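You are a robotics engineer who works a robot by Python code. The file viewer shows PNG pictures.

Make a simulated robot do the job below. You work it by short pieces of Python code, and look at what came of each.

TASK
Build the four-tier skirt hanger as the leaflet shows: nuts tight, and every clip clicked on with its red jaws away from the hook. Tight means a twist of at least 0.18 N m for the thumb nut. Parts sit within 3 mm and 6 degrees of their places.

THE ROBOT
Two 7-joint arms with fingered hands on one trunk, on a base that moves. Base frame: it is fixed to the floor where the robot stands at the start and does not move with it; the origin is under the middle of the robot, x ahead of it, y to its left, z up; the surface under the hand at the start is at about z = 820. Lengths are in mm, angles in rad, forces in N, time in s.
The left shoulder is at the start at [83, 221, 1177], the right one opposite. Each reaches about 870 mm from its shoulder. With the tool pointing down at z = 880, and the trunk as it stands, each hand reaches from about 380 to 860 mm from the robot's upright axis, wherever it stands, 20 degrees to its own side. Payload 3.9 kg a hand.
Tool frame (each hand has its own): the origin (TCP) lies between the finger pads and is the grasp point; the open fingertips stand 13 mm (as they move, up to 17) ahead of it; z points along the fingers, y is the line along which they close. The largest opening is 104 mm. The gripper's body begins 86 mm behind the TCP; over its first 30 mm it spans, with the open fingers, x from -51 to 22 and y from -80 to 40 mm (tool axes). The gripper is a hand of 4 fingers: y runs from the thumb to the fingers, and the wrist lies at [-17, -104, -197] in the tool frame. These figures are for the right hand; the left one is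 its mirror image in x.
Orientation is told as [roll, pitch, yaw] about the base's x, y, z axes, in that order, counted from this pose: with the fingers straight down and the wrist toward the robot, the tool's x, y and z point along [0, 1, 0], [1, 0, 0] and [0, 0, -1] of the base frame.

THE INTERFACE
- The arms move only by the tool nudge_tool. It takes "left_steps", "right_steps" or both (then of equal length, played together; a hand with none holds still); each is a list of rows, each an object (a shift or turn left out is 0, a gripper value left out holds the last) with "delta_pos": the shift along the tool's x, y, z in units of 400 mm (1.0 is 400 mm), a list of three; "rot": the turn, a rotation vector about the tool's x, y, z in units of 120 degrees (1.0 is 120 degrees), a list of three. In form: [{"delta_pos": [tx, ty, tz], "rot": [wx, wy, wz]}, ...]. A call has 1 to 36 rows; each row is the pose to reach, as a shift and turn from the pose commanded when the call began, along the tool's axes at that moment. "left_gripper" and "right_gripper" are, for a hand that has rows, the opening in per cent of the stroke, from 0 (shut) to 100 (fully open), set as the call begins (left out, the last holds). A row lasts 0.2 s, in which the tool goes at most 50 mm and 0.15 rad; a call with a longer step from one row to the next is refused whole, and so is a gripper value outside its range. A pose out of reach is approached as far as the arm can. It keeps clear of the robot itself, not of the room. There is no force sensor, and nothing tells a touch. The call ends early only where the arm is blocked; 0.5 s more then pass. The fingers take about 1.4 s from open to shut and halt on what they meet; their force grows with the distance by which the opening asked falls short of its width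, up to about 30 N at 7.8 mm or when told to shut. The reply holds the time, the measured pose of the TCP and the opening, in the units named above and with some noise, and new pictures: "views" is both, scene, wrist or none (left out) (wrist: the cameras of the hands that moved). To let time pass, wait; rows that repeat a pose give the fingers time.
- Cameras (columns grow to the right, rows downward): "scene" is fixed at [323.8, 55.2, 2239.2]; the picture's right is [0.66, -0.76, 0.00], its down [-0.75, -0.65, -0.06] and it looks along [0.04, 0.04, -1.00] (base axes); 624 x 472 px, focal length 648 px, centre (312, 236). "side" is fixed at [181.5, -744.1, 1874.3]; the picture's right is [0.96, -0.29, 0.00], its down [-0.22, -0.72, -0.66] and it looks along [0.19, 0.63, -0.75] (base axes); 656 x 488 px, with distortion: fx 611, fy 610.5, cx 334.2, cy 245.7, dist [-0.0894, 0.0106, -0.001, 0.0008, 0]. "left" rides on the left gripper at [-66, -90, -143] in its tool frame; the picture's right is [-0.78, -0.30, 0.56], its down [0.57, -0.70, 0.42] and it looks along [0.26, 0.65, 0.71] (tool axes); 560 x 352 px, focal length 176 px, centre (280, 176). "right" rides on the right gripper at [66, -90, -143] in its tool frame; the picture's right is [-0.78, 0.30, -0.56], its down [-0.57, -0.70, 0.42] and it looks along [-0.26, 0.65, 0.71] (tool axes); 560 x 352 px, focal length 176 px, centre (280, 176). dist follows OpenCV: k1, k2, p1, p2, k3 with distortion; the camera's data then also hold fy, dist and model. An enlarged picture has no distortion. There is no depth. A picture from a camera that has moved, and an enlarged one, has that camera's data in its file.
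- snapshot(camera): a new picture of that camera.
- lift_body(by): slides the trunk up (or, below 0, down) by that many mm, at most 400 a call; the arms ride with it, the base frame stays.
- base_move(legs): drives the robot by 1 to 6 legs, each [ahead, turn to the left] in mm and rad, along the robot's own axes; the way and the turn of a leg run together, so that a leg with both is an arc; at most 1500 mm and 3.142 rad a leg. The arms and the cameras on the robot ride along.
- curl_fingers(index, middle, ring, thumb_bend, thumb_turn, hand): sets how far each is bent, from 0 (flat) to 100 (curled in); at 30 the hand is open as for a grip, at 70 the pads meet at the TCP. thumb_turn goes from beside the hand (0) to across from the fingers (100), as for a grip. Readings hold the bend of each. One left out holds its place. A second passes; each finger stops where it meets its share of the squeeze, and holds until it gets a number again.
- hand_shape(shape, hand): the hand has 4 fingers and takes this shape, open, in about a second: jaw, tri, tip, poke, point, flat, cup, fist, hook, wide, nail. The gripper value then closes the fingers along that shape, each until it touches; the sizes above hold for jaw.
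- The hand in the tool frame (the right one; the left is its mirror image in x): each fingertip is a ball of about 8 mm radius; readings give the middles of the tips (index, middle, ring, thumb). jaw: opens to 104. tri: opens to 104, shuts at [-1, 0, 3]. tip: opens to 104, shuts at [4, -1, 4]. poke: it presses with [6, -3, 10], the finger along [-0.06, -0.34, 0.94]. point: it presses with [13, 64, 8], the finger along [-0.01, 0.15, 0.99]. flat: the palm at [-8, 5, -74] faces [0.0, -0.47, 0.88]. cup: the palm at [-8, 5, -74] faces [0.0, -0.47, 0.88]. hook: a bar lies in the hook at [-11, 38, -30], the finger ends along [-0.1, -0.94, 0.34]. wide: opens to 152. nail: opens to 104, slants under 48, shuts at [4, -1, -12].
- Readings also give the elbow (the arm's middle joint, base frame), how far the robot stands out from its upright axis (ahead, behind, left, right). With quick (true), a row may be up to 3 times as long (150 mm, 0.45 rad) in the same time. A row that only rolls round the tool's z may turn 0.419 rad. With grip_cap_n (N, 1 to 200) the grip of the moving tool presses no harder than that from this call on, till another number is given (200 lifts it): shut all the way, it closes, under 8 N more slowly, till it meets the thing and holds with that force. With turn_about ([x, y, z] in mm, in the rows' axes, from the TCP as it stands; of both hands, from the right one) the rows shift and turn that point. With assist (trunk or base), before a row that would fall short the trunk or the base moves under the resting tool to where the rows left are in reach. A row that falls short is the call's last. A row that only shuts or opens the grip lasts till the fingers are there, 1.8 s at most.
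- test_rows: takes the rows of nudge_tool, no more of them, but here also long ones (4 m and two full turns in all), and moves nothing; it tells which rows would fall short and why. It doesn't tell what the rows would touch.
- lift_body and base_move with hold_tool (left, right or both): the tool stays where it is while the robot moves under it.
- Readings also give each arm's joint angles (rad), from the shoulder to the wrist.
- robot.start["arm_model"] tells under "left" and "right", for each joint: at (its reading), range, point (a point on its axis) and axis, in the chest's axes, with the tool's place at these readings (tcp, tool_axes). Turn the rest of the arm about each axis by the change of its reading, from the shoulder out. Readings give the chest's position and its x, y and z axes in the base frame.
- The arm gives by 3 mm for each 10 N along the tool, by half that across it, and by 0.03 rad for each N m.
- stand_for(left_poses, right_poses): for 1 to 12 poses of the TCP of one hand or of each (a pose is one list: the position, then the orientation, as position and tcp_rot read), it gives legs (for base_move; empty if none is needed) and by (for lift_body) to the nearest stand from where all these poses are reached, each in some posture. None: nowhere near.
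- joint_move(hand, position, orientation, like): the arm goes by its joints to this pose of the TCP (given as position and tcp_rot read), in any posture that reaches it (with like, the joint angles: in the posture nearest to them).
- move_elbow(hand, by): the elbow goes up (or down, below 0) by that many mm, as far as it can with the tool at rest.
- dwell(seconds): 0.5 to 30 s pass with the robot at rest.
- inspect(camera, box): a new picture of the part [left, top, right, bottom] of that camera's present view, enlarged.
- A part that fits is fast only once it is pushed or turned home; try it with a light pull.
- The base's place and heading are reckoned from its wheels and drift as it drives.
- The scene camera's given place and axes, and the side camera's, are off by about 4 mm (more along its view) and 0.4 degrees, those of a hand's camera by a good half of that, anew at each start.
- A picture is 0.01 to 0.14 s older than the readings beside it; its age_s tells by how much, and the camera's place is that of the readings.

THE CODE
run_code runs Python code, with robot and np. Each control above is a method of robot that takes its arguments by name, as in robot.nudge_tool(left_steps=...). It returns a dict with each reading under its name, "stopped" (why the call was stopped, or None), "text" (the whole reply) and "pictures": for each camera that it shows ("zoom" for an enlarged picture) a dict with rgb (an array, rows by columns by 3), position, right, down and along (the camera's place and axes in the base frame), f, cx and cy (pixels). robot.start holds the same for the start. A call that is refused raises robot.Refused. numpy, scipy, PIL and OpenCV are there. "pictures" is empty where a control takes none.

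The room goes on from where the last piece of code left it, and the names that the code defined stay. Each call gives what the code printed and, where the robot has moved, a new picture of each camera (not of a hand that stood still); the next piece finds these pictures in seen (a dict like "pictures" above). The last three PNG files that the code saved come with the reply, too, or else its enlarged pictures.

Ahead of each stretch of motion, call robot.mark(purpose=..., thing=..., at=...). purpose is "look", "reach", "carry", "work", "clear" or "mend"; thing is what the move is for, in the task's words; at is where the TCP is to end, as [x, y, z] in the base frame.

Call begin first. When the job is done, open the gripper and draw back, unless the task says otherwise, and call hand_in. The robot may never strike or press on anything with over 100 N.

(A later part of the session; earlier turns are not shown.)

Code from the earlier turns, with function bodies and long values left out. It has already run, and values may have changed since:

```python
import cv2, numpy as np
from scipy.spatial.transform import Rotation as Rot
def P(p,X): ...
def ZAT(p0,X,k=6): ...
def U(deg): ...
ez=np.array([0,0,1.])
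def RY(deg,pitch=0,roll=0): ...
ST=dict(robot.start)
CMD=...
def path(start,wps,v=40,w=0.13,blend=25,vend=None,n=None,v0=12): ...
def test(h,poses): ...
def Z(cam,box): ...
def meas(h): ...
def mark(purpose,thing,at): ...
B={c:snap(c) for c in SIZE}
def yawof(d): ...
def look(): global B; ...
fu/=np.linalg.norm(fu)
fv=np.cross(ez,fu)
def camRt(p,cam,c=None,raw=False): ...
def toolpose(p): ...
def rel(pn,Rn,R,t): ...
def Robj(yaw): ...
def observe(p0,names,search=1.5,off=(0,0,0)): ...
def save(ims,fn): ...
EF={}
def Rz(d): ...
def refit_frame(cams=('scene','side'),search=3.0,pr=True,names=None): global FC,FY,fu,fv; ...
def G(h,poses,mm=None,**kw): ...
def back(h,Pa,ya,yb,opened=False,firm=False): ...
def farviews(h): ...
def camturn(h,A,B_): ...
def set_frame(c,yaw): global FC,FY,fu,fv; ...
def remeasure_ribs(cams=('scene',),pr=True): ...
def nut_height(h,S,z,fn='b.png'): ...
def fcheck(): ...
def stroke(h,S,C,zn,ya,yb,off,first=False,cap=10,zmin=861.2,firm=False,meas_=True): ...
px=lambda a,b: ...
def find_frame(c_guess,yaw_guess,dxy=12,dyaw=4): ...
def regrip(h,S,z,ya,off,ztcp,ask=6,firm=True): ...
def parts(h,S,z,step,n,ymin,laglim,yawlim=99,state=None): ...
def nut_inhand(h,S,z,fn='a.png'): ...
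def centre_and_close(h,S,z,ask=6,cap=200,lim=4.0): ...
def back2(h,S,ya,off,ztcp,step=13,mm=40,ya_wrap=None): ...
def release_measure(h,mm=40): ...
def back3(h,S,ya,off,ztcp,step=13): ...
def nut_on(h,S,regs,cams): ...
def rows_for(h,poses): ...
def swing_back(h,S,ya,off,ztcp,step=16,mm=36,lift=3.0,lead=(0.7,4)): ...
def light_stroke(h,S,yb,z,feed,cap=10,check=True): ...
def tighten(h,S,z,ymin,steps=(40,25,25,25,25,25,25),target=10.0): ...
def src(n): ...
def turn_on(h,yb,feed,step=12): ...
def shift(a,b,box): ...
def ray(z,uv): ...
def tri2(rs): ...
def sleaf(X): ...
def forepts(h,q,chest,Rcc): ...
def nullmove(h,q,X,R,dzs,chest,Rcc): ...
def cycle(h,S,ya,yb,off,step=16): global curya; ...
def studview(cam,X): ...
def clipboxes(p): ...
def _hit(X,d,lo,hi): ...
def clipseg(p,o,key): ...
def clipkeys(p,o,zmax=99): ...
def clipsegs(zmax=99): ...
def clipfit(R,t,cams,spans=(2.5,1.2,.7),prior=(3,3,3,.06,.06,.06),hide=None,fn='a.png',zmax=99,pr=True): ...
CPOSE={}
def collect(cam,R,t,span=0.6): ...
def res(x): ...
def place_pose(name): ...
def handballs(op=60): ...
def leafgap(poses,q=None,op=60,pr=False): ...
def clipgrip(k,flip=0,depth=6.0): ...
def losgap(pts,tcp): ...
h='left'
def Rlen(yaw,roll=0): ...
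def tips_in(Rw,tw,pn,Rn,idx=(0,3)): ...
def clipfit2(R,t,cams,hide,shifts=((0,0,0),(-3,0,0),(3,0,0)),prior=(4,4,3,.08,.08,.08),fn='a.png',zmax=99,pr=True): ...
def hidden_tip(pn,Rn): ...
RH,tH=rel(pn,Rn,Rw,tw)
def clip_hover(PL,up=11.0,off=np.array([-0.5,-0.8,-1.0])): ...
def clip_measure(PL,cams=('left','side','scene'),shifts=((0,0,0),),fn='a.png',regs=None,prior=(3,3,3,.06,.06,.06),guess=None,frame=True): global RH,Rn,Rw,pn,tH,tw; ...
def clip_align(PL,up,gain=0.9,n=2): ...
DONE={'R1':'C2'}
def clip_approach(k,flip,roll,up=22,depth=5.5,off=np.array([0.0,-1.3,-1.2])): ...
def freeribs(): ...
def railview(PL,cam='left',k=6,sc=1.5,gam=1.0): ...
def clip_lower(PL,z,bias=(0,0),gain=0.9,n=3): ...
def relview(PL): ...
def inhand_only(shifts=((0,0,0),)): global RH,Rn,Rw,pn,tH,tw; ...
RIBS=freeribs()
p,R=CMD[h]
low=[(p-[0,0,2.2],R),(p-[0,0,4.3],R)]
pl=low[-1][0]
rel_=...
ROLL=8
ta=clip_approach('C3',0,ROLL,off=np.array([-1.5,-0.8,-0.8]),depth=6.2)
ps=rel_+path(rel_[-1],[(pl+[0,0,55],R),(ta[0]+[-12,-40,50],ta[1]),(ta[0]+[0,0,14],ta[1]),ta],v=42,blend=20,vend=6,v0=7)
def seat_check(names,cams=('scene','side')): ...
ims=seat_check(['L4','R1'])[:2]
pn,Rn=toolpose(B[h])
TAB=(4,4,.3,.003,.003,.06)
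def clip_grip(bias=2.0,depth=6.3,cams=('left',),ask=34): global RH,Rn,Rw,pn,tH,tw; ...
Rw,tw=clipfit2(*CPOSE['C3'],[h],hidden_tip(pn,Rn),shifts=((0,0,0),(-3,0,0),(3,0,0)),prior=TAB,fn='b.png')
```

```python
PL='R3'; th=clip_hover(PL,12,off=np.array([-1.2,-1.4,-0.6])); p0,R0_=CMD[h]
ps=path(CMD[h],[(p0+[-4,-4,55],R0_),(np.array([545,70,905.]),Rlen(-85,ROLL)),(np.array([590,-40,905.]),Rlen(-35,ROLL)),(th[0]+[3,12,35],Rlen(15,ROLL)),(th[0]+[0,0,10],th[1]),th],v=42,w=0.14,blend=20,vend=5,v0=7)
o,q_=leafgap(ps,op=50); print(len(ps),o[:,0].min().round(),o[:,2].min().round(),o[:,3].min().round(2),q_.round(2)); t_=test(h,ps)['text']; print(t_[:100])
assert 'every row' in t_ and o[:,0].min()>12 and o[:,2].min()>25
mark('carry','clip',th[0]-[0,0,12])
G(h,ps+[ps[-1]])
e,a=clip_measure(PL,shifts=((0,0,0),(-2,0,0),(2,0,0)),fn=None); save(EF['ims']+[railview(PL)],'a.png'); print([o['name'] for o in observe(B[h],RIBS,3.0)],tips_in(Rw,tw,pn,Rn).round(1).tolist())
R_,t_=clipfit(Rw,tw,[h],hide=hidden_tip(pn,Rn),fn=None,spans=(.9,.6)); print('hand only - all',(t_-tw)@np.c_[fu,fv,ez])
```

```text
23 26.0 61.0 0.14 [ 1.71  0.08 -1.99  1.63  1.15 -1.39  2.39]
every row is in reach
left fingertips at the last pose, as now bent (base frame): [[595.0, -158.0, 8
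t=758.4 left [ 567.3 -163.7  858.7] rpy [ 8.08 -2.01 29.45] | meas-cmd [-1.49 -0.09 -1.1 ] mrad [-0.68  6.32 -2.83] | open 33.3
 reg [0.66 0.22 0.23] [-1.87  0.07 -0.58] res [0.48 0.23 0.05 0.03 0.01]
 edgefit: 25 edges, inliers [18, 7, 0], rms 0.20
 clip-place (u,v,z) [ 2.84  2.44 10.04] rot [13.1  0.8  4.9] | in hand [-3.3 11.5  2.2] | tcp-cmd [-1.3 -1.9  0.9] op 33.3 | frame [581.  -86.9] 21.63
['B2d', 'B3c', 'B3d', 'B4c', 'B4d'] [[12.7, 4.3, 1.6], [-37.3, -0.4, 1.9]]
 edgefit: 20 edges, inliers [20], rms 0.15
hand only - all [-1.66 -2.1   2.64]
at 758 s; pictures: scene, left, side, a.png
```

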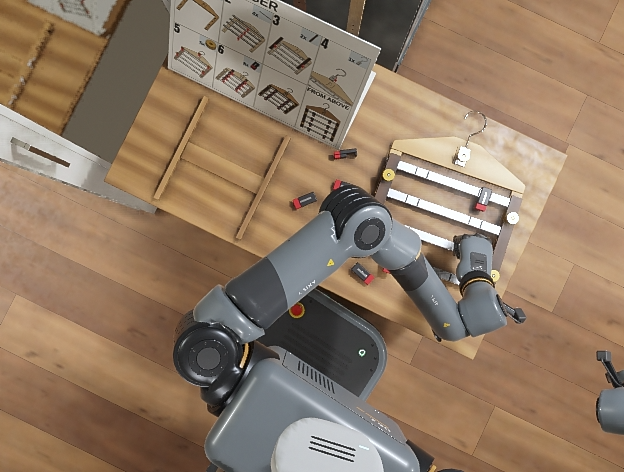

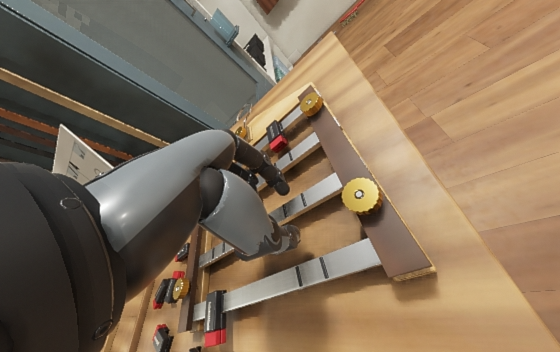

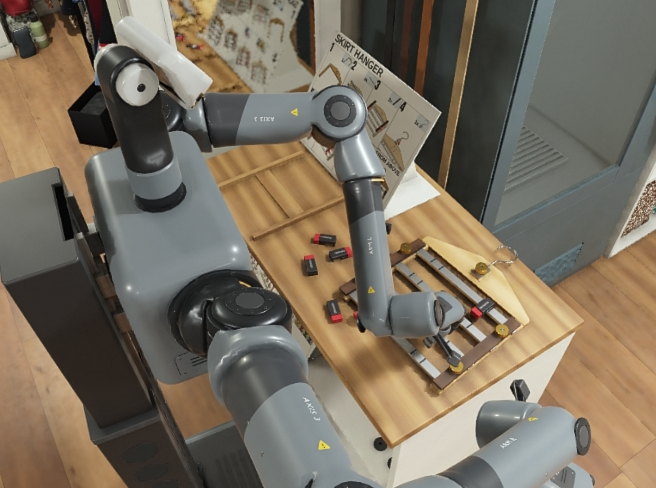

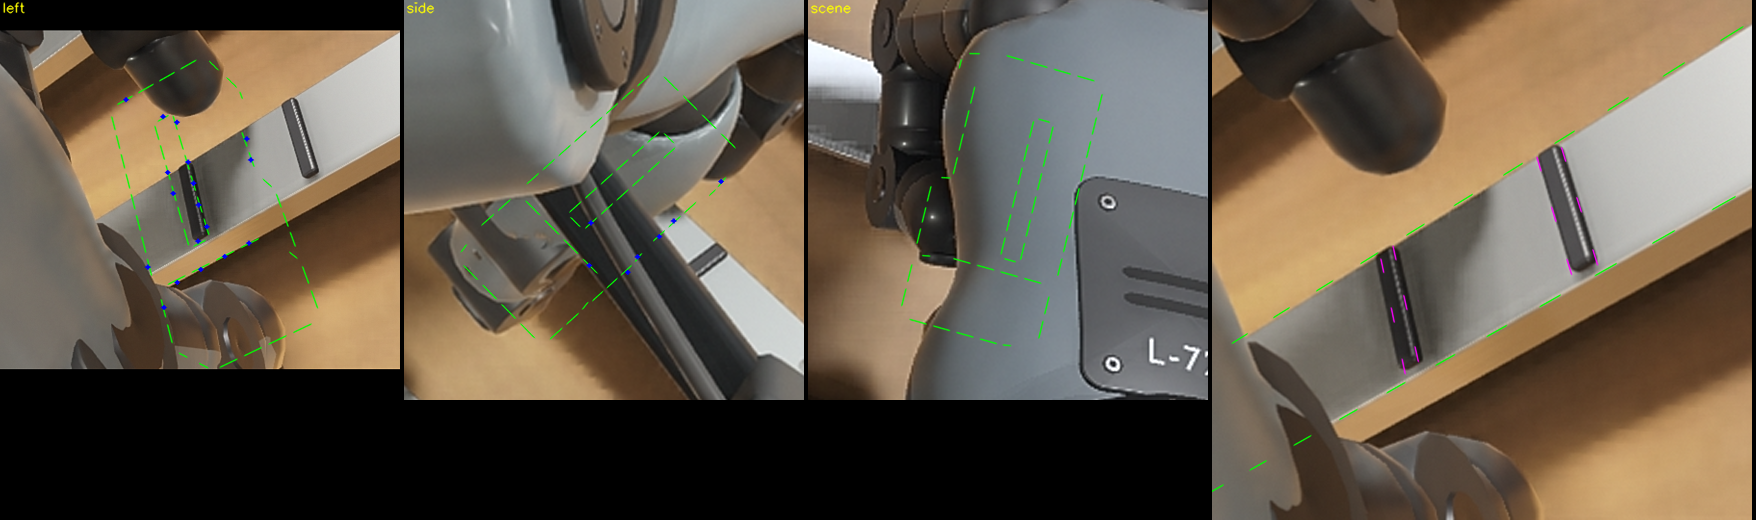

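```python
a=Z('scene',[292,120,396,199]); b=Z('side',[330,190,440,272])
save([cv2.resize(a['rgb'],None,fx=1.4,fy=1.4,interpolation=cv2.INTER_CUBIC),cv2.resize(b['rgb'],None,fx=1.4,fy=1.4,interpolation=cv2.INTER_CUBIC)],'a.png')
t,d=ray(B['scene'],(344,154)); print(t+d*(843-t[2])/d[2])
for k in('C4','C5','C6','C7','C8'):
    R_,t_=clipfit(*CPOSE[k],['side'],prior=TAB,fn=None,pr=False); print(k,(t_-CPOSE[k][1]).round(1),EF['n'])
```

```text
[563.69 170.65 843.  ]
C4 [0.9 1.1 0. ] [8]
C5 [-0.9 -1.3  0. ] [53]
C6 [-0.1 -1.2  0. ] [51]
C7 [-0.4 -1.1  0. ] [49]
C8 [-0.4 -0.5  0. ] [47]
at 758 s; pictures: a.png
```

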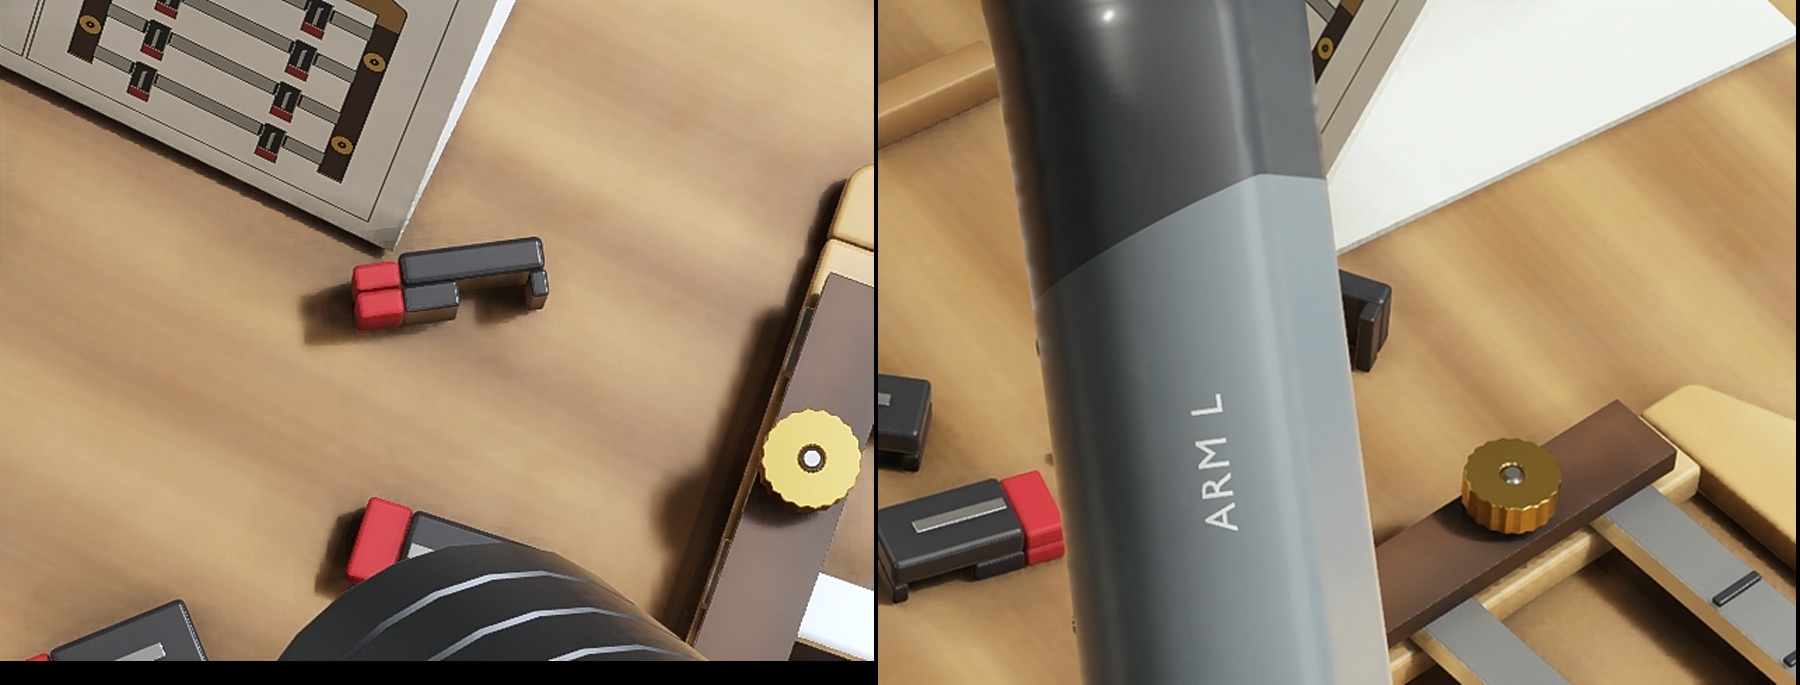

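```python
def Rside(yaw): x=U(yaw); z=U(yaw-90); return np.c_[x,np.cross(z,x),z]
t,d=ray(a,(495/1.4,243/1.4)); X=t+d*(842.8-t[2])/d[2]
Rs,ts=clipfit2(Rside(-39.5),np.r_[X[:2],831.8],['scene'],None,shifts=((0,0,0),(2,0,0),(-2,0,0)),prior=(4,4,.2,.003,.06,.003),fn='a.png'); ys=yawof(Rs[:,0]); print(ts,ys,Rs.round(2))
sdir=U(ys-90); edge=ts+Rs@np.array([-21.0,0,15.5]); edge[2]=820.8; print('pivot',edge,'leaflet gap of clip',sleaf(ts+np.array([[-35.8,11,1.4],[-35.8,-11,1.4],[-24,-11,0],[-24,11,0]])@Rs.T))
SH=np.array([-3.6,-0.5,3.6])
def Rshut(yaw,roll,sk=22): return Rz(yaw)@Rot.from_euler('x',roll,degrees=True).as_matrix()@Rz(sk)@RY(0)
for roll in(10,15,20,25):
    Rg=Rshut(ys,roll); c0=edge-4.5*sdir+[0,0,28.5]; p1=c0-Rg@SH
    ps=path(CMD[h],[(CMD[h][0]+[0,0,45],CMD[h][1]),(p1+25*sdir+[0,0,50],Rg),(p1+[0,0,14],Rg),(p1,Rg)],v=42,blend=20)
    o,q_=leafgap(ps,op=0); print(roll,len(ps),'hand',o[:,0].min().round(),o[o[:,0].argmin(),1],'fore',o[:,2].min().round(),o[:,3].min().round(2),q_.round(2))
```

```text
edgefit: 57 edges, inliers [55], rms 0.16
[581.22 167.87 831.83] -41.15660449765528 [[ 0.75  0.   -0.66]
 [-0.66  0.   -0.75]
 [ 0.    1.    0.  ]]
pivot [555.2  170.02 820.8 ] leaflet gap of clip [21.62 12.4   4.9  15.02]
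10 13 hand 4.0 6.0 fore 168.0 0.24 [ 1.32  1.39 -2.14  2.03 -0.14 -0.47  1.69]
15 13 hand 5.0 3.0 fore 178.0 0.24 [ 1.32  1.37 -2.15  2.05 -0.21 -0.58  1.71]
20 13 hand 6.0 3.0 fore 185.0 0.23 [ 1.3   1.35 -2.15  2.06 -0.27 -0.69  1.71]
25 13 hand 7.0 3.0 fore 192.0 0.23 [ 1.28  1.32 -2.16  2.07 -0.32 -0.8   1.71]
at 758 s; pictures: a.png
```

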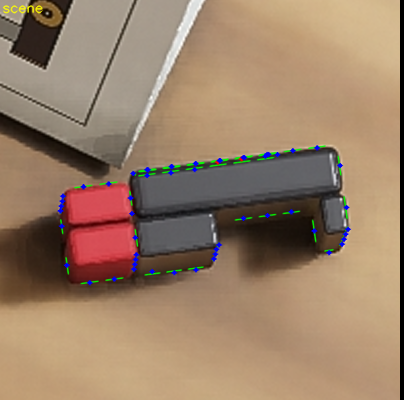

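```python
_hb0=handballs
def handballs(op=60):
    if ST['left_shape']!='tip': return _hb0(op)
    y=op/2+8; a=np.array([-9,y,4.]); b=a+[0,15,-12]; c=np.array([-10,max(b[1]+6,42),-40]); caps=[(a,b,9),(b,c,10.5),(c,np.array([-10,38,-90]),11)]
    for x,zt in((11,-45),(30,-55)):
        caps+=[(np.array([x,-5.,zt]),np.array([x,15.,zt+12]),10),(np.array([x,15.,zt+12]),np.array([x,42.,-45]),11),(np.array([x,42.,-45]),np.array([x+3,38.,-90]),12)]
    a=np.array([0,-y,2.]); b=a+[0,-17,-12]; caps+=[(a,b,10),(b,np.array([0,-56,-45.]),12),(np.array([0,-56,-45.]),np.array([5,-45,-95.]),17)]
    for x in(0,30): caps+=[(np.array([x,-55,-112.]),np.array([x,20,-100.]),23)]
    caps+=[(np.array([17,-55,-130.]),np.array([17,-104,-197.]),42),(np.array([-66,-90,-143.]),np.array([-71,-103,-157.]),20),(np.array([-66,-100,-155.]),np.array([0,-70,-150.]),12)]
    return np.vstack([np.c_[np.linspace(a,b,5),np.full(5,r)] for a,b,r in caps])
for roll in(15,20,25,30):
    Rg=Rshut(ys,roll); c0=edge-4.5*sdir+[0,0,28.5]; p1=c0-Rg@SH
    ps=path(CMD[h],[(CMD[h][0]+[0,0,45],CMD[h][1]),(p1+25*sdir+[0,0,50],Rg),(p1+[0,0,14],Rg),(p1,Rg)],v=42,blend=20)
    o,q_=leafgap(ps,op=0); print(roll,len(ps),'hand',o[:,0].min().round(),o[o[:,0].argmin(),1],'fore',o[:,2].min().round(),o[:,3].min().round(2),q_.round(2))
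```

```text
15 13 hand 11.0 8.0 fore 178.0 0.24 [ 1.32  1.37 -2.15  2.05 -0.21 -0.58  1.71]
20 13 hand 17.0 8.0 fore 185.0 0.23 [ 1.3   1.35 -2.15  2.06 -0.27 -0.69  1.71]
25 13 hand 19.0 0.0 fore 192.0 0.23 [ 1.28  1.32 -2.16  2.07 -0.32 -0.8   1.71]
30 13 hand 19.0 0.0 fore 197.0 0.23 [ 1.26  1.29 -2.17  2.08 -0.37 -0.91  1.69]
at 758 s; pictures: none, as the robot has not moved
```

```python
Rg=Rshut(ys,20); c0=edge-4.5*sdir+[0,0,28.5]; p1=c0-Rg@SH-np.array([-0.8,-0.8,-1.0])
ps=path(CMD[h],[(CMD[h][0]+[0,0,42],CMD[h][1]),(p1+28*sdir+[0,0,52],Rg),(p1+3*sdir+[0,0,20],Rg),(p1+[0,0,9],Rg)],v=42,blend=18,vend=5,v0=9)
t_=test(h,ps)['text']; print(t_[:60]); assert 'every row' in t_
mark('mend','clip',p1)
G(h,ps+[ps[-1]],0,grip_cap_n=10)
look(); pn,Rn=toolpose(B[h])
Rw,tw=clipfit2(Rs,ts,[h],hidden_tip(pn,Rn),shifts=((0,0,0),(2.5,0,0),(-2.5,0,0),(0,0,2),(0,0,-2)),prior=(4,4,.2,.003,.04,.003),fn='a.png'); print(tw-ts,tips_in(Rw,tw,pn,Rn).round(1),ST['left_fingertips'],pn-CMD[h][0])
```

```text
every row is in reach
left fingertips at the last pose, as n
t=761.7 left [557.5 175.6 864.2] rpy [ 18.62  -7.45 -20.4 ] | meas-cmd [-2.17 -0.76  0.31] mrad [-0.96 -1.27 -0.59] | open 0.1
 edgefit: 45 edges, inliers [45], rms 0.15
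[ 0.31 -0.19  0.36] [[-16.5  27.   13.3]
 [-28.1  29.3   9.9]] [[-6.7, 2.8, 3.9], [11.1, -2.6, -48.1], [30.2, -7.0, -56.8], [1.4, -6.4, 2.9]] [-0.87 -1.64  0.72]
at 762 s; pictures: scene, left, side, a.png
```

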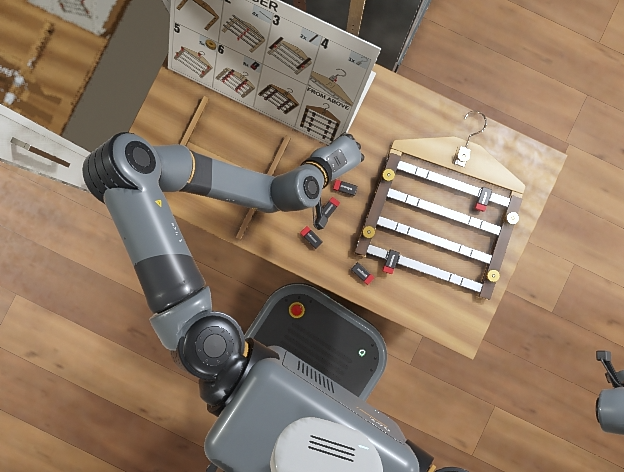

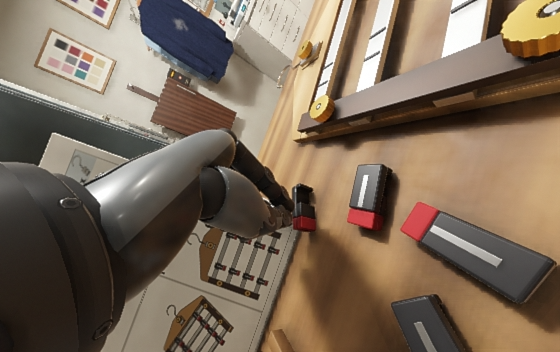

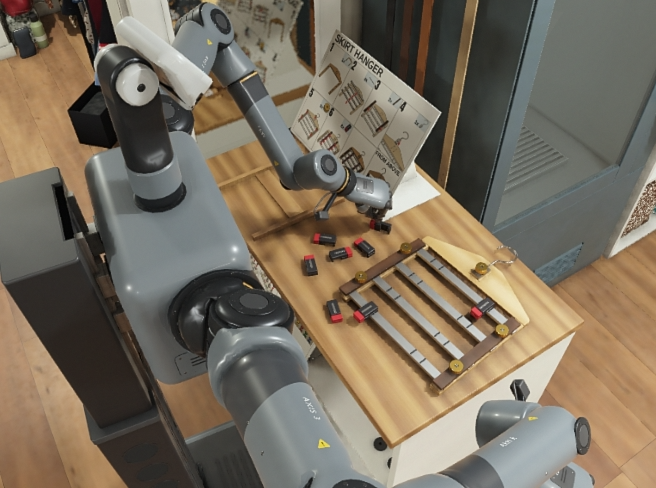

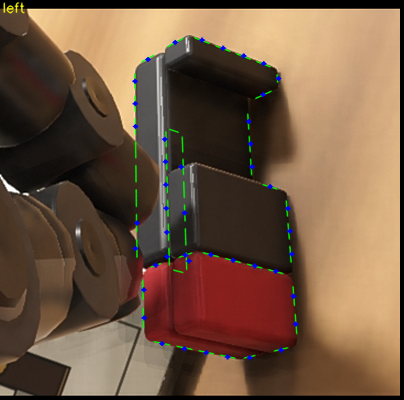

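```python
idx_w=pn+Rn@np.array([-8.0,17.5,3.8]); want=tw+Rw@np.array([-14.5,23.0,11.0]); p,R=CMD[h]; d=want-idx_w; print(d)
G(h,[(p+d*s,R) for s in(.5,1,1)],20,grip_cap_n=200,pr=False)
look(); pn,Rn=toolpose(B[h])
Rw,tw=clipfit2(Rw,tw,[h],hidden_tip(pn,Rn),shifts=((0,0,0),(2.5,0,0),(-2.5,0,0),(0,0,2),(0,0,-2)),prior=(4,4,.2,.003,.04,.003),fn='a.png'); print(tw-ts,tips_in(Rw,tw,pn,Rn).round(1),ST['left_fingertips'],pn-CMD[h][0])
R2,t2=clipfit2(Rw,tw,[h],hidden_tip(pn,Rn),prior=(4,4,3,.003,.04,.003),fn=None); print('free height',t2-ts,tips_in(R2,t2,pn,Rn).round(1))
```

```text
[-10.2    6.71  -5.58]
 edgefit: 46 edges, inliers [44], rms 0.19
[-1.83 -0.12  0.21] [[-13.9  21.4   9.1]
 [-49.8  20.9  14.4]] [[-8.3, 17.5, 4.2], [11.0, -3.3, -46.1], [30.1, -6.9, -54.2], [0.5, -17.7, 2.8]] [-1.36 -0.59 -0.55]
 edgefit: 46 edges, inliers [42], rms 0.15
free height [-1.41 -0.   -0.16] [[-14.1  21.8   9.6]
 [-50.   21.2  14.9]]
at 763 s; pictures: scene, left, side, a.png
```

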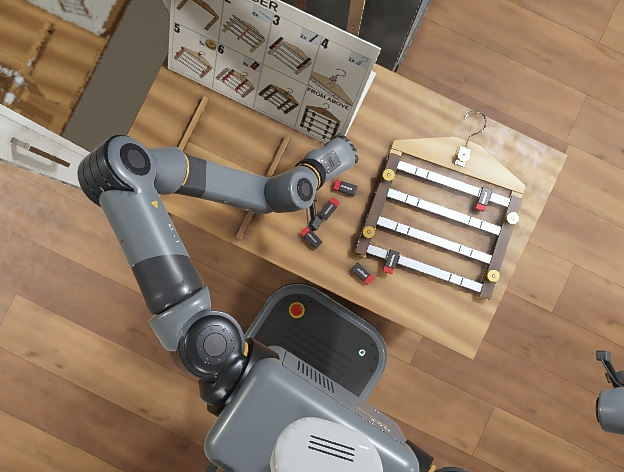

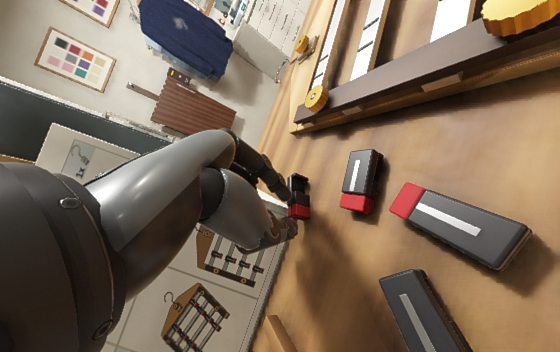

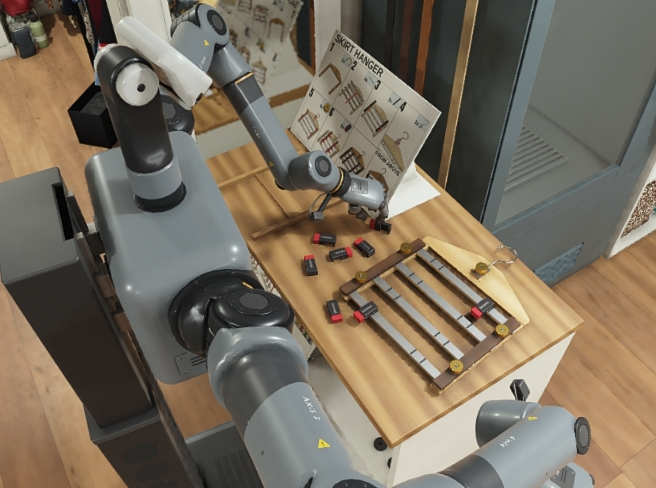

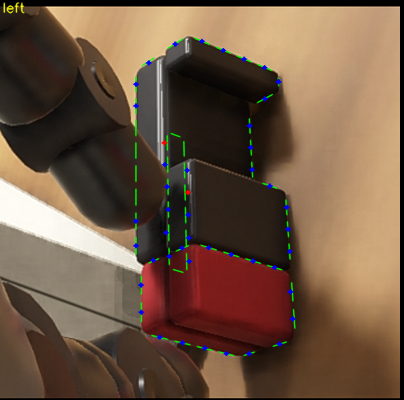

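```python
p,R=CMD[h]; s0=p+sdir*1.6-[0,0,4.4]
ps=[(p+sdir*1.4-[0,0,2],R),(s0,R)]+[(s0+sdir*s+[0,0,z],R) for s,z in((3,.3),(8,.7),(13,.5),(18,-.4),(22,-1.6))]
G(h,ps,pr=False)
look(); z1=ZAT(B[h],ts+sdir*15,k=4); z2=ZAT(B['side'],ts+sdir*15,k=8); save([z1['rgb'],z2['rgb']],'a.png'); print(ST['left_fingertips'],meas(h)[0]-CMD[h][0])
```

```text
[[-8.3, 17.5, 4.2], [11.0, -3.3, -46.1], [30.1, -6.9, -54.2], [0.5, -17.7, 2.8]] [-1.94  0.3  -0.5 ]
at 765 s; pictures: scene, left, side, a.png
```

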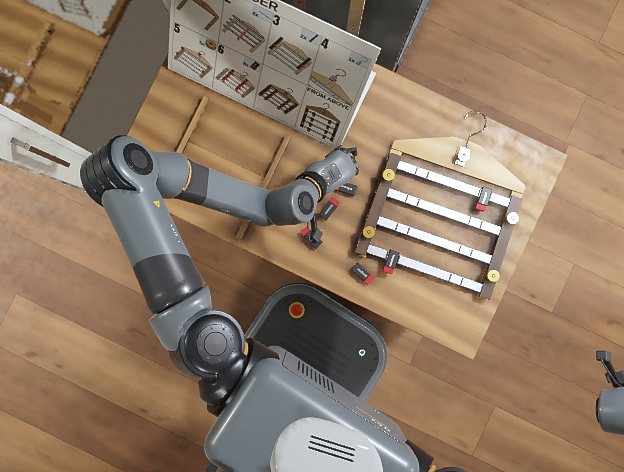

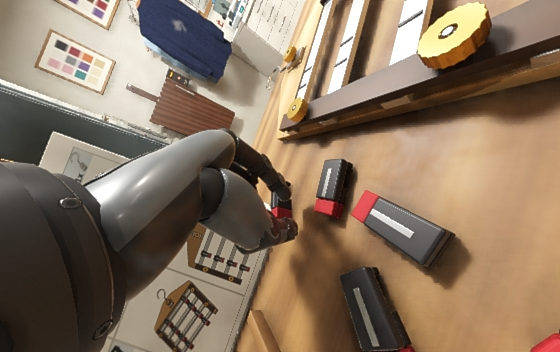

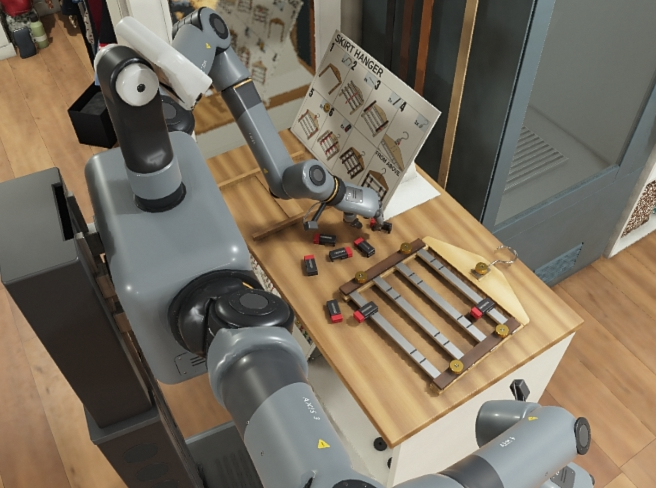

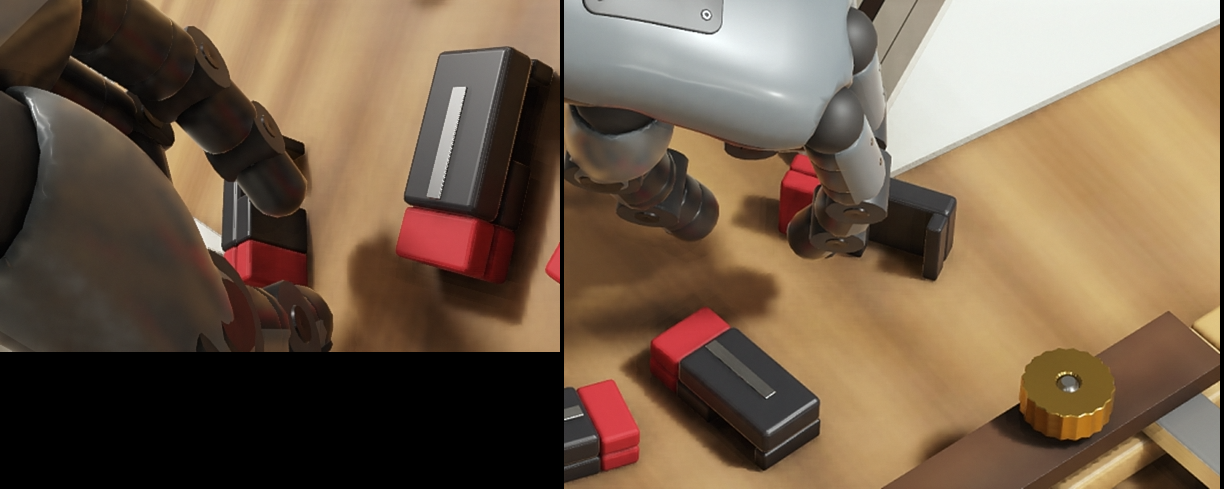

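```python
pn,Rn=toolpose(B[h]); hide=hidden_tip(pn,Rn)
R2,t2=clipfit2(Rs,ts,['side'],hide,shifts=((0,0,0),(0,0,2),(0,0,4)),prior=(4,4,.2,.003,.08,.003),fn=None); print(t2-ts,yawof(R2[:,0]),EF['n']); ims=list(EF['ims'])
R3,t3=clipfit2(R2,t2,[h],hide,shifts=((0,0,0),(0,0,2),(2,0,0),(-2,0,0)),prior=(4,4,.2,.003,.08,.003),fn=None); print(t3-ts,yawof(R3[:,0]),EF['n']); ims+=EF['ims']
ft=pn+np.array(ST['left_fingertips'])@Rn.T; print(ft[[0,3]],(ft[[0,3]]-t2)@R2)
for cam in(h,'side'):
    z=ZAT(B[cam],ft[0],k=6 if cam==h else 12); im=z['rgb'].copy(); Rc_,o=camRt(z,cam)
    for X in ft[[0,3]]:
        d=(X-o)/np.linalg.norm(X-o); e1=np.cross(d,ez); e1/=np.linalg.norm(e1); e2=np.cross(d,e1)
        W=np.array([X+8*(np.cos(a)*e1+np.sin(a)*e2) for a in np.linspace(0,6.29,40)]); cv2.polylines(im,[np.round((P(z,W)-.5)*8).astype(np.int32)],True,(0,255,0),1,cv2.LINE_AA,3)
    ims.append(cv2.resize(im,(int(im.shape[1]*400/im.shape[0]),400)))
save(ims,'a.png')
```

```text
edgefit: 32 edges, inliers [32], rms 0.15
[1.18 0.38 0.03] -39.36187317233473 [32]
 edgefit: 31 edges, inliers [31], rms 0.15
[ 0.87 -0.18  0.08] -40.52882559503887 [31]
[[545.89 151.71 848.37]
 [515.44 171.48 847.93]] [[-17.73  16.5   35.95]
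 [-53.81  16.07  39.98]]
at 765 s; pictures: a.png
```

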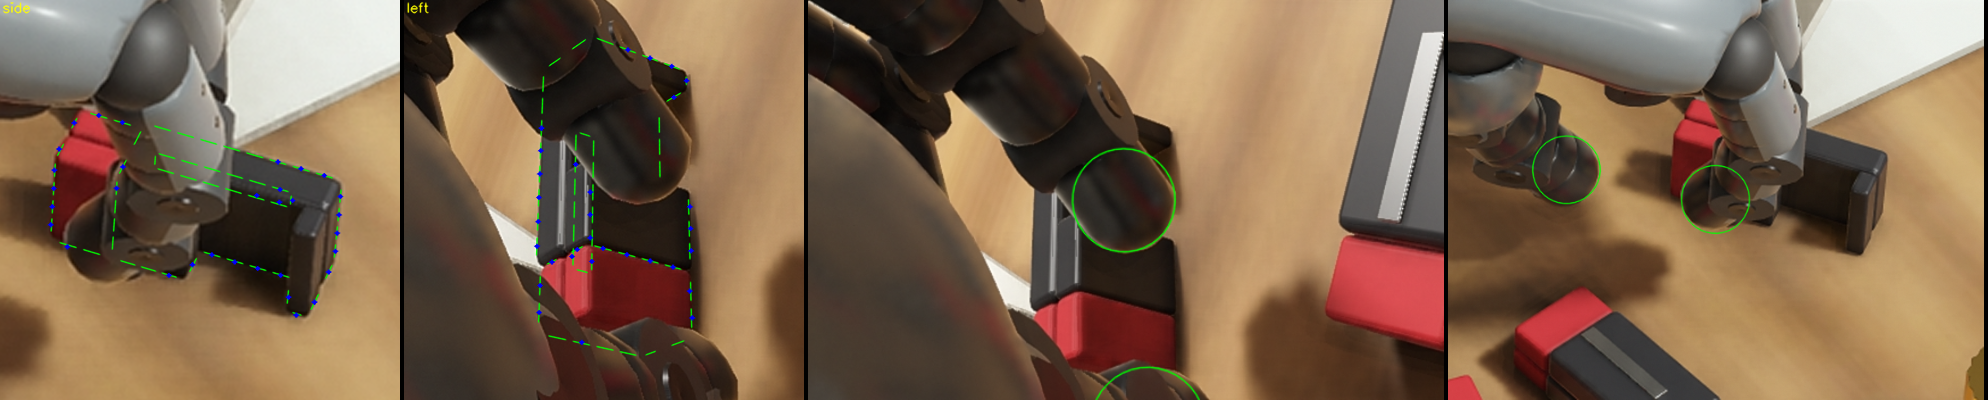

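```python
Rs,ts=R2,(t2+t3)/2; ys=yawof(Rs[:,0]); sdir=U(ys-90)
p,R=CMD[h]; cur=ft[0]; want=ts+Rs@np.array([-15.5,15.3,10.8]); s0=p+(want-cur)
ps=[(p+[0,0,4]-sdir*4,R),(s0+sdir*10+[0,0,7],R),(s0+sdir*1+[0,0,6],R),(s0+[0,0,2],R),(s0,R)]+[(s0+sdir*s+[0,0,z],R) for s,z in((3,.3),(8,.5),(12,.3))]
G(h,ps,pr=False)
def tiltview():
    look(); z1=ZAT(B[h],ts+sdir*10-Rs[:,0]*11,k=5); z2=ZAT(B['side'],ts+sdir*10,k=10); save([z1['rgb'],z2['rgb']],'a.png'); pn,Rn=toolpose(B[h])
    print(ST['left_fingertips'][0],meas(h)[0]-CMD[h][0],((pn+Rn@ST['left_fingertips'][0]-ts)@Rs).round(1))
tiltview()
```

```text
[-8.7, 16.2, 3.3] [-1.84 -0.77  2.58] [-16.5  19.8  22. ]
at 767 s; pictures: scene, left, side, a.png
```

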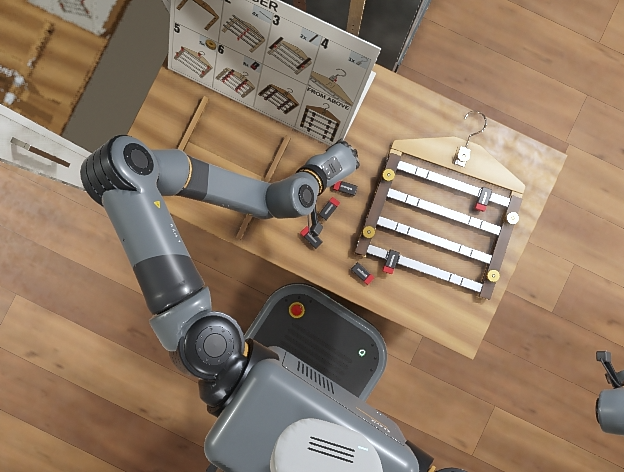

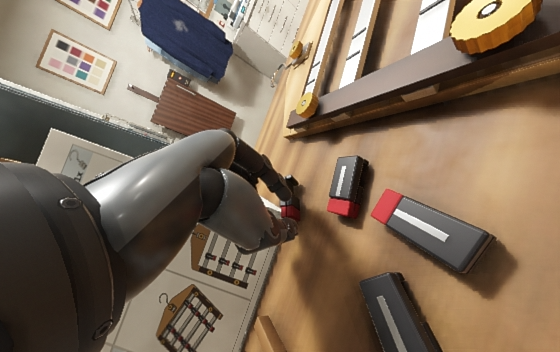

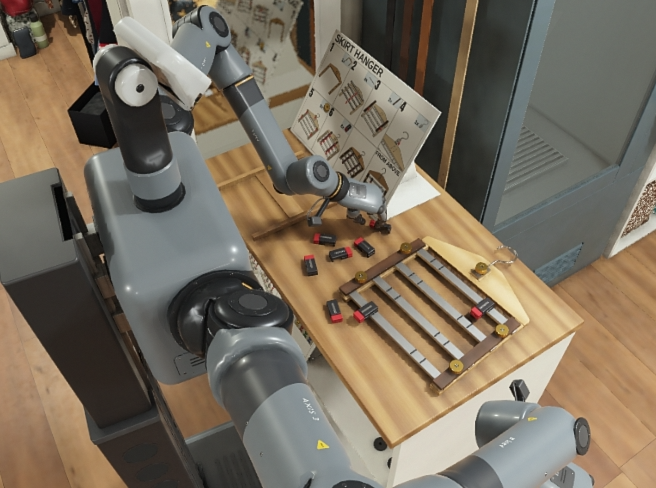

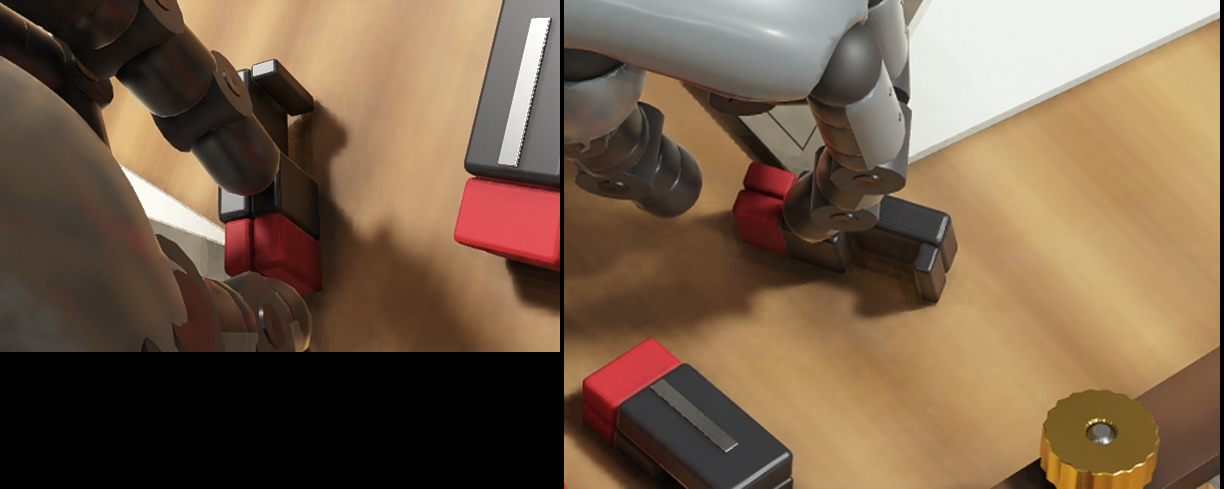

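```python
def tiltfit(th0s):
    pn,Rn=toolpose(B[h]); hide=hidden_tip(pn,Rn); piv=ts+Rs@np.array([0,-10.9,15.4]); best=None
    for th in th0s:
        Rm=Rot.from_rotvec(Rs[:,0]*np.radians(th)).as_matrix()
        R_,t_=clipfit(Rm@Rs,Rm@(ts-piv)+piv,[h,'side'],prior=(3,3,2,.2,.05,.05),hide=hide,fn=None,pr=False); sc=sum(EF['n'])*(1-EF['rms'])
        if best is None or sc>best[0]: best=(sc,R_,t_,list(EF['ims']),EF['n'])
    sc,R_,t_,ims,n=best; save(ims,'a.png'); th=np.degrees(np.arcsin(-R_[2,2])); tip=pn+Rn@ST['left_fingertips'][0]
    print('tilt %.1f'%th,'yaw %.1f'%yawof(R_[:,0]),'edge moved',((t_+R_@np.array([0,-10.9,15.4])-piv)@Rs).round(1),'tip in clip',((tip-t_)@R_).round(1),n); return R_,t_
R_,t_=tiltfit((12,17,22,27,32))
```

```text
tilt 24.8 yaw -40.5 edge moved [-1.2 -0.7 -3.4] tip in clip [-15.3  21.9  11.6] [31, 35]
at 767 s; pictures: a.png
```

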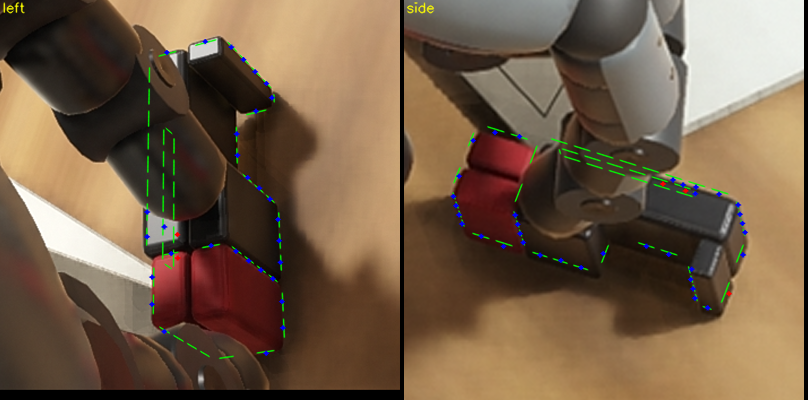

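```python
p,R=CMD[h]; G(h,[(p+sdir*s+[0,0,z],R) for s,z in((3.5,0),(7.5,-.5),(11,-1.3))],pr=False)
tiltview(); R_,t_=tiltfit((30,37,44,51,58,66))
z1=ZAT(B[h],ts+sdir*10-Rs[:,0]*11,k=5); z2=ZAT(B['side'],ts+sdir*10,k=10); save([z1['rgb'],z2['rgb']],'b.png')
```

```text
[-8.6, 16.5, 4.7] [-1.97  0.14 -1.72] [-16.5  11.4  32.6]
tilt 51.6 yaw -42.4 edge moved [ 0.4 -1.2 -2.1] tip in clip [-15.4  19.8   9.2] [41, 33]
at 768 s; pictures: scene, left, side, a.png, b.png
```

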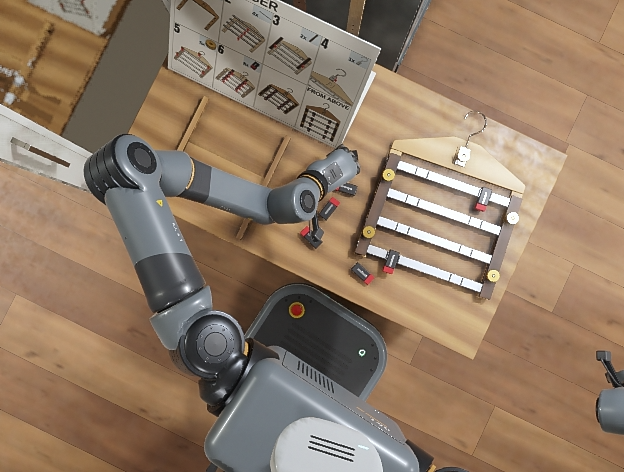

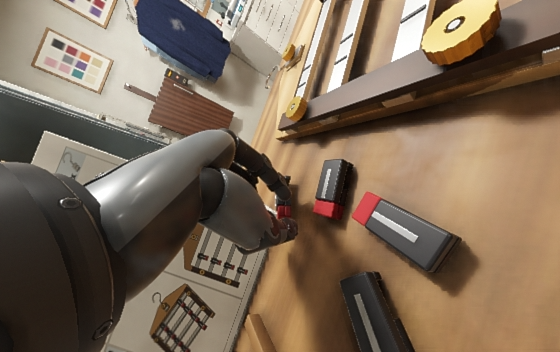

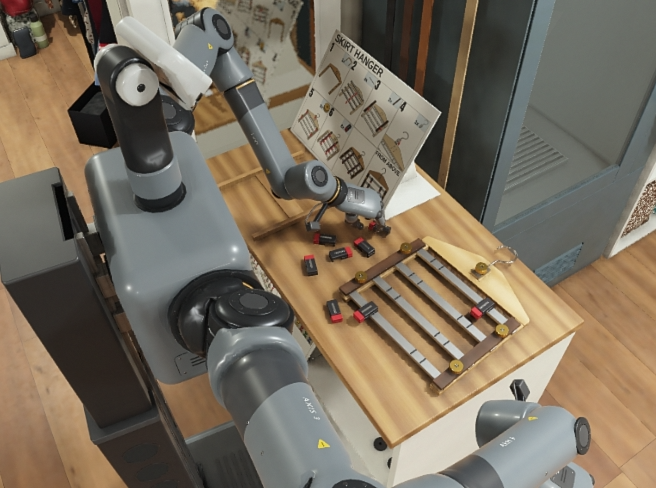

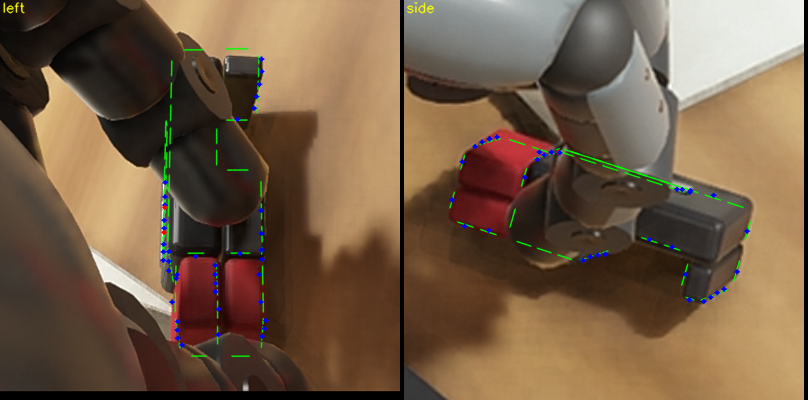

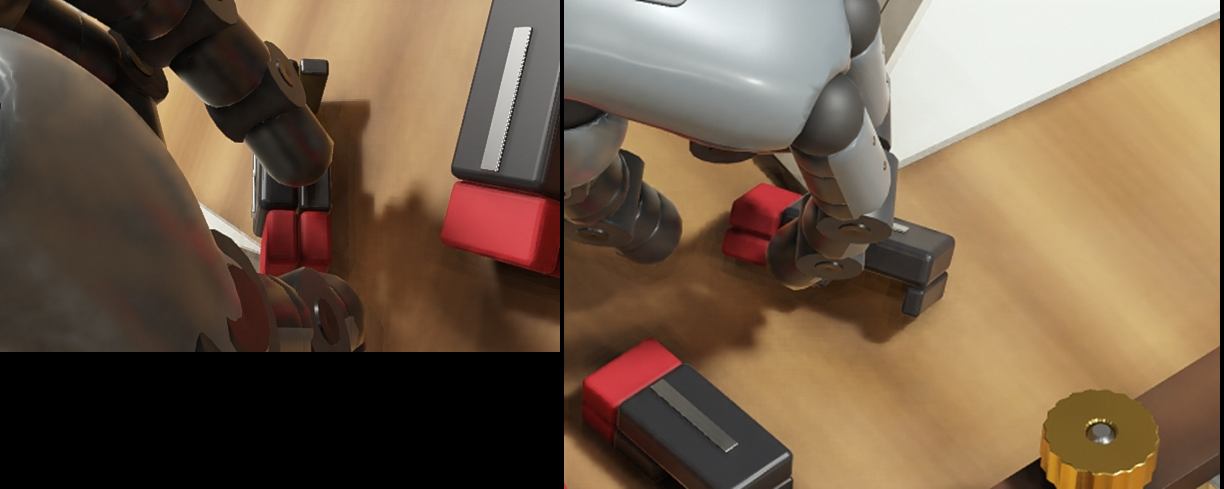

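```python
pv=t_+R_@np.array([0,-10.9,15.4]); yn=yawof(R_[:,0]); CPOSE['C3']=(Robj(yn),np.r_[(pv+U(yn-90)*10.9)[:2],836.8])
ROLL=15; ta=clip_approach('C3',0,ROLL,off=np.array([-1.5,-0.6,-0.8]),depth=6.5,up=27)
p,R=CMD[h]; ps=[(p+sdir*4+[0,0,2.5],R),(p+sdir*9+[0,0,8],R),(p+sdir*9+[0,0,16],R)]
ps2=path(ps[-1],[(ta[0]+[0,0,6],ta[1]),ta],v=12,w=0.08,blend=5,vend=5,n=3)
o,q_=leafgap(ps2+[(ta[0]-[0,0,27],ta[1])],op=62); print(len(ps2),o[:,0].min().round(),o[o[:,0].argmin(),1],o[:,2].min().round(),q_.round(2))
G(h,ps,pr=False); mark('reach','clip',ta[0]-[0,0,27]); G(h,ps2,61)
look(); pn,Rn=toolpose(B[h]); hide=hidden_tip(pn,Rn)
Rw,tw=clipfit2(*CPOSE['C3'],[h],hide,shifts=[(x,y,0) for x in(0,-3,3) for y in(0,-3,3)],prior=(6,6,.3,.003,.003,.15),fn='a.png'); print(tw-CPOSE['C3'][1],yawof(Rw[:,0]),tips_in(Rw,tw,pn,Rn).round(1))
```

```text
5 21.0 7.0 154.0 [ 1.27  1.32 -2.09  1.96 -0.21 -0.37  1.51]
t=770.8 left [562.8 159.2 862.2] rpy [ 15.13  -1.95 -34.66] | meas-cmd [-1.   -0.32 -0.6 ] mrad [ 4.66 -1.3   1.21] | open 58.9
 edgefit: 50 edges, inliers [50], rms 0.11
[ 0.2   2.56 -0.26] -41.639729942090504 [[ 30.9   1.9 -20.5]
 [-45.9   0.6 -20.8]]
at 771 s; pictures: scene, left, side, a.png
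```

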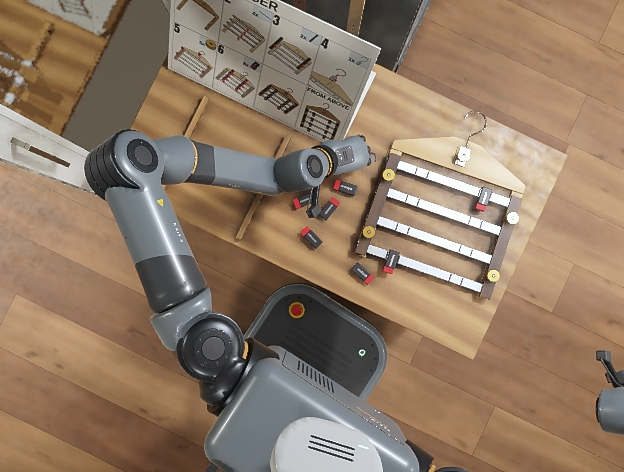

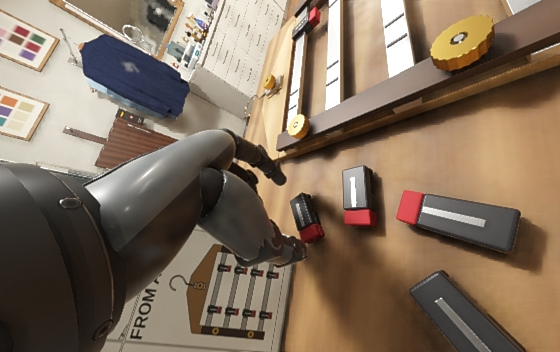

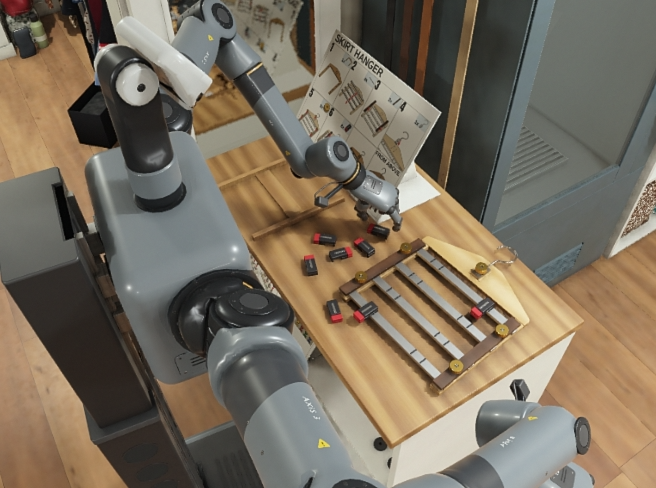

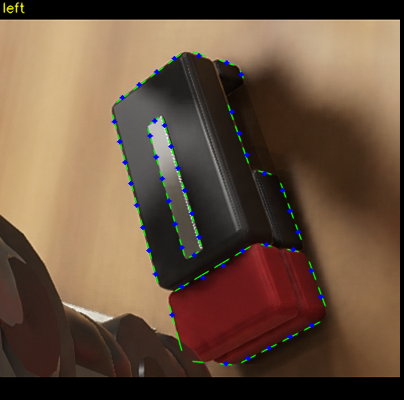

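```python
def clip_grip(bias=1.0,depth=6.5,cams=('left',),cap=10):
    global Rw,tw,RH,tH,pn,Rn
    tp=tips_in(Rw,tw,pn,Rn); sgn=np.sign(tp[0,0]-tp[1,0]); d=Rw@(np.array([-11.05+sgn*bias,0,depth])-tp.mean(0)); p,R=CMD[h]
    G(h,[(p+d*[s1,s1,s2],R) for s1,s2 in((.7,.25),(1,.6),(1,.88),(1,1))],pr=False)
    look(); pn,Rn=toolpose(B[h]); Rw,tw=clipfit2(Rw,tw,[h],hidden_tip(pn,Rn),shifts=((0,0,0),(-2.5,0,0),(2.5,0,0)),prior=TAB,fn=None,pr=False); tp=tips_in(Rw,tw,pn,Rn); print(' open tips',tp.round(1).tolist(),EF['n']); ims=list(EF['ims'])
    if np.abs(tp[:,1]).max()>3 or np.abs(tp[:,2]-depth).max()>2: save(ims,'a.png'); raise RuntimeError('tips off')
    p,R=CMD[h]; d=Rw@np.array([0,-tp[:,1].mean(),depth-tp[:,2].mean()])*0.7
    G(h,[(p+d,R)]*4,0,grip_cap_n=cap,pr=False)
    look(); pn,Rn=toolpose(B[h]); tp=tips_in(Rw,tw,pn,Rn); t0=tw+Rw[:,0]*(tp[:,0].mean()+11.05-sgn*0.5)+[0,0,.5]
    Rw,tw=clipfit2(Rw,t0,list(cams),hidden_tip(pn,Rn),shifts=((0,0,0),(-2,0,0),(2,0,0)),fn=None); RH,tH=rel(pn,Rn,Rw,tw); save(ims+EF['ims'],'a.png')
    print(' held',tw.round(1),'yaw %.1f'%yawof(Rw[:,0]),'tilt',np.degrees(Rw[:2,2]).round(1),tips_in(Rw,tw,pn,Rn).round(1).tolist(),ST['left_opening'],tH.round(1))
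clip_grip(cams=('left','side'))
mark('carry','clip',clip_hover('R3',0)[0]); p,R=CMD[h]; G(h,[(p+[0,-z*0.15,z],R) for z in(3,10)],pr=False)
inhand_only(); print(tH.round(1),tips_in(Rw,tw,pn,Rn).round(1).tolist(),ST['left_opening'],EF['n'])
```

```text
open tips [[27.1, 0.6, 6.2], [-49.6, -0.7, 5.7]] [49]
 edgefit: 96 edges, inliers [47, 49], rms 0.16
 held [566.7 153.5 835.8] yaw -44.5 tilt [0.8 0.4] [[18.5, 1.4, 6.1], [-42.5, 2.0, 3.6]] 44.8 [-3.6 10.2 -0.8]
[-4.4  9.2 -1.3] [[19.5, 0.6, 6.1], [-41.6, 0.3, 4.4]] 43.9 [48]
at 775 s; pictures: scene, left, side, a.png
```

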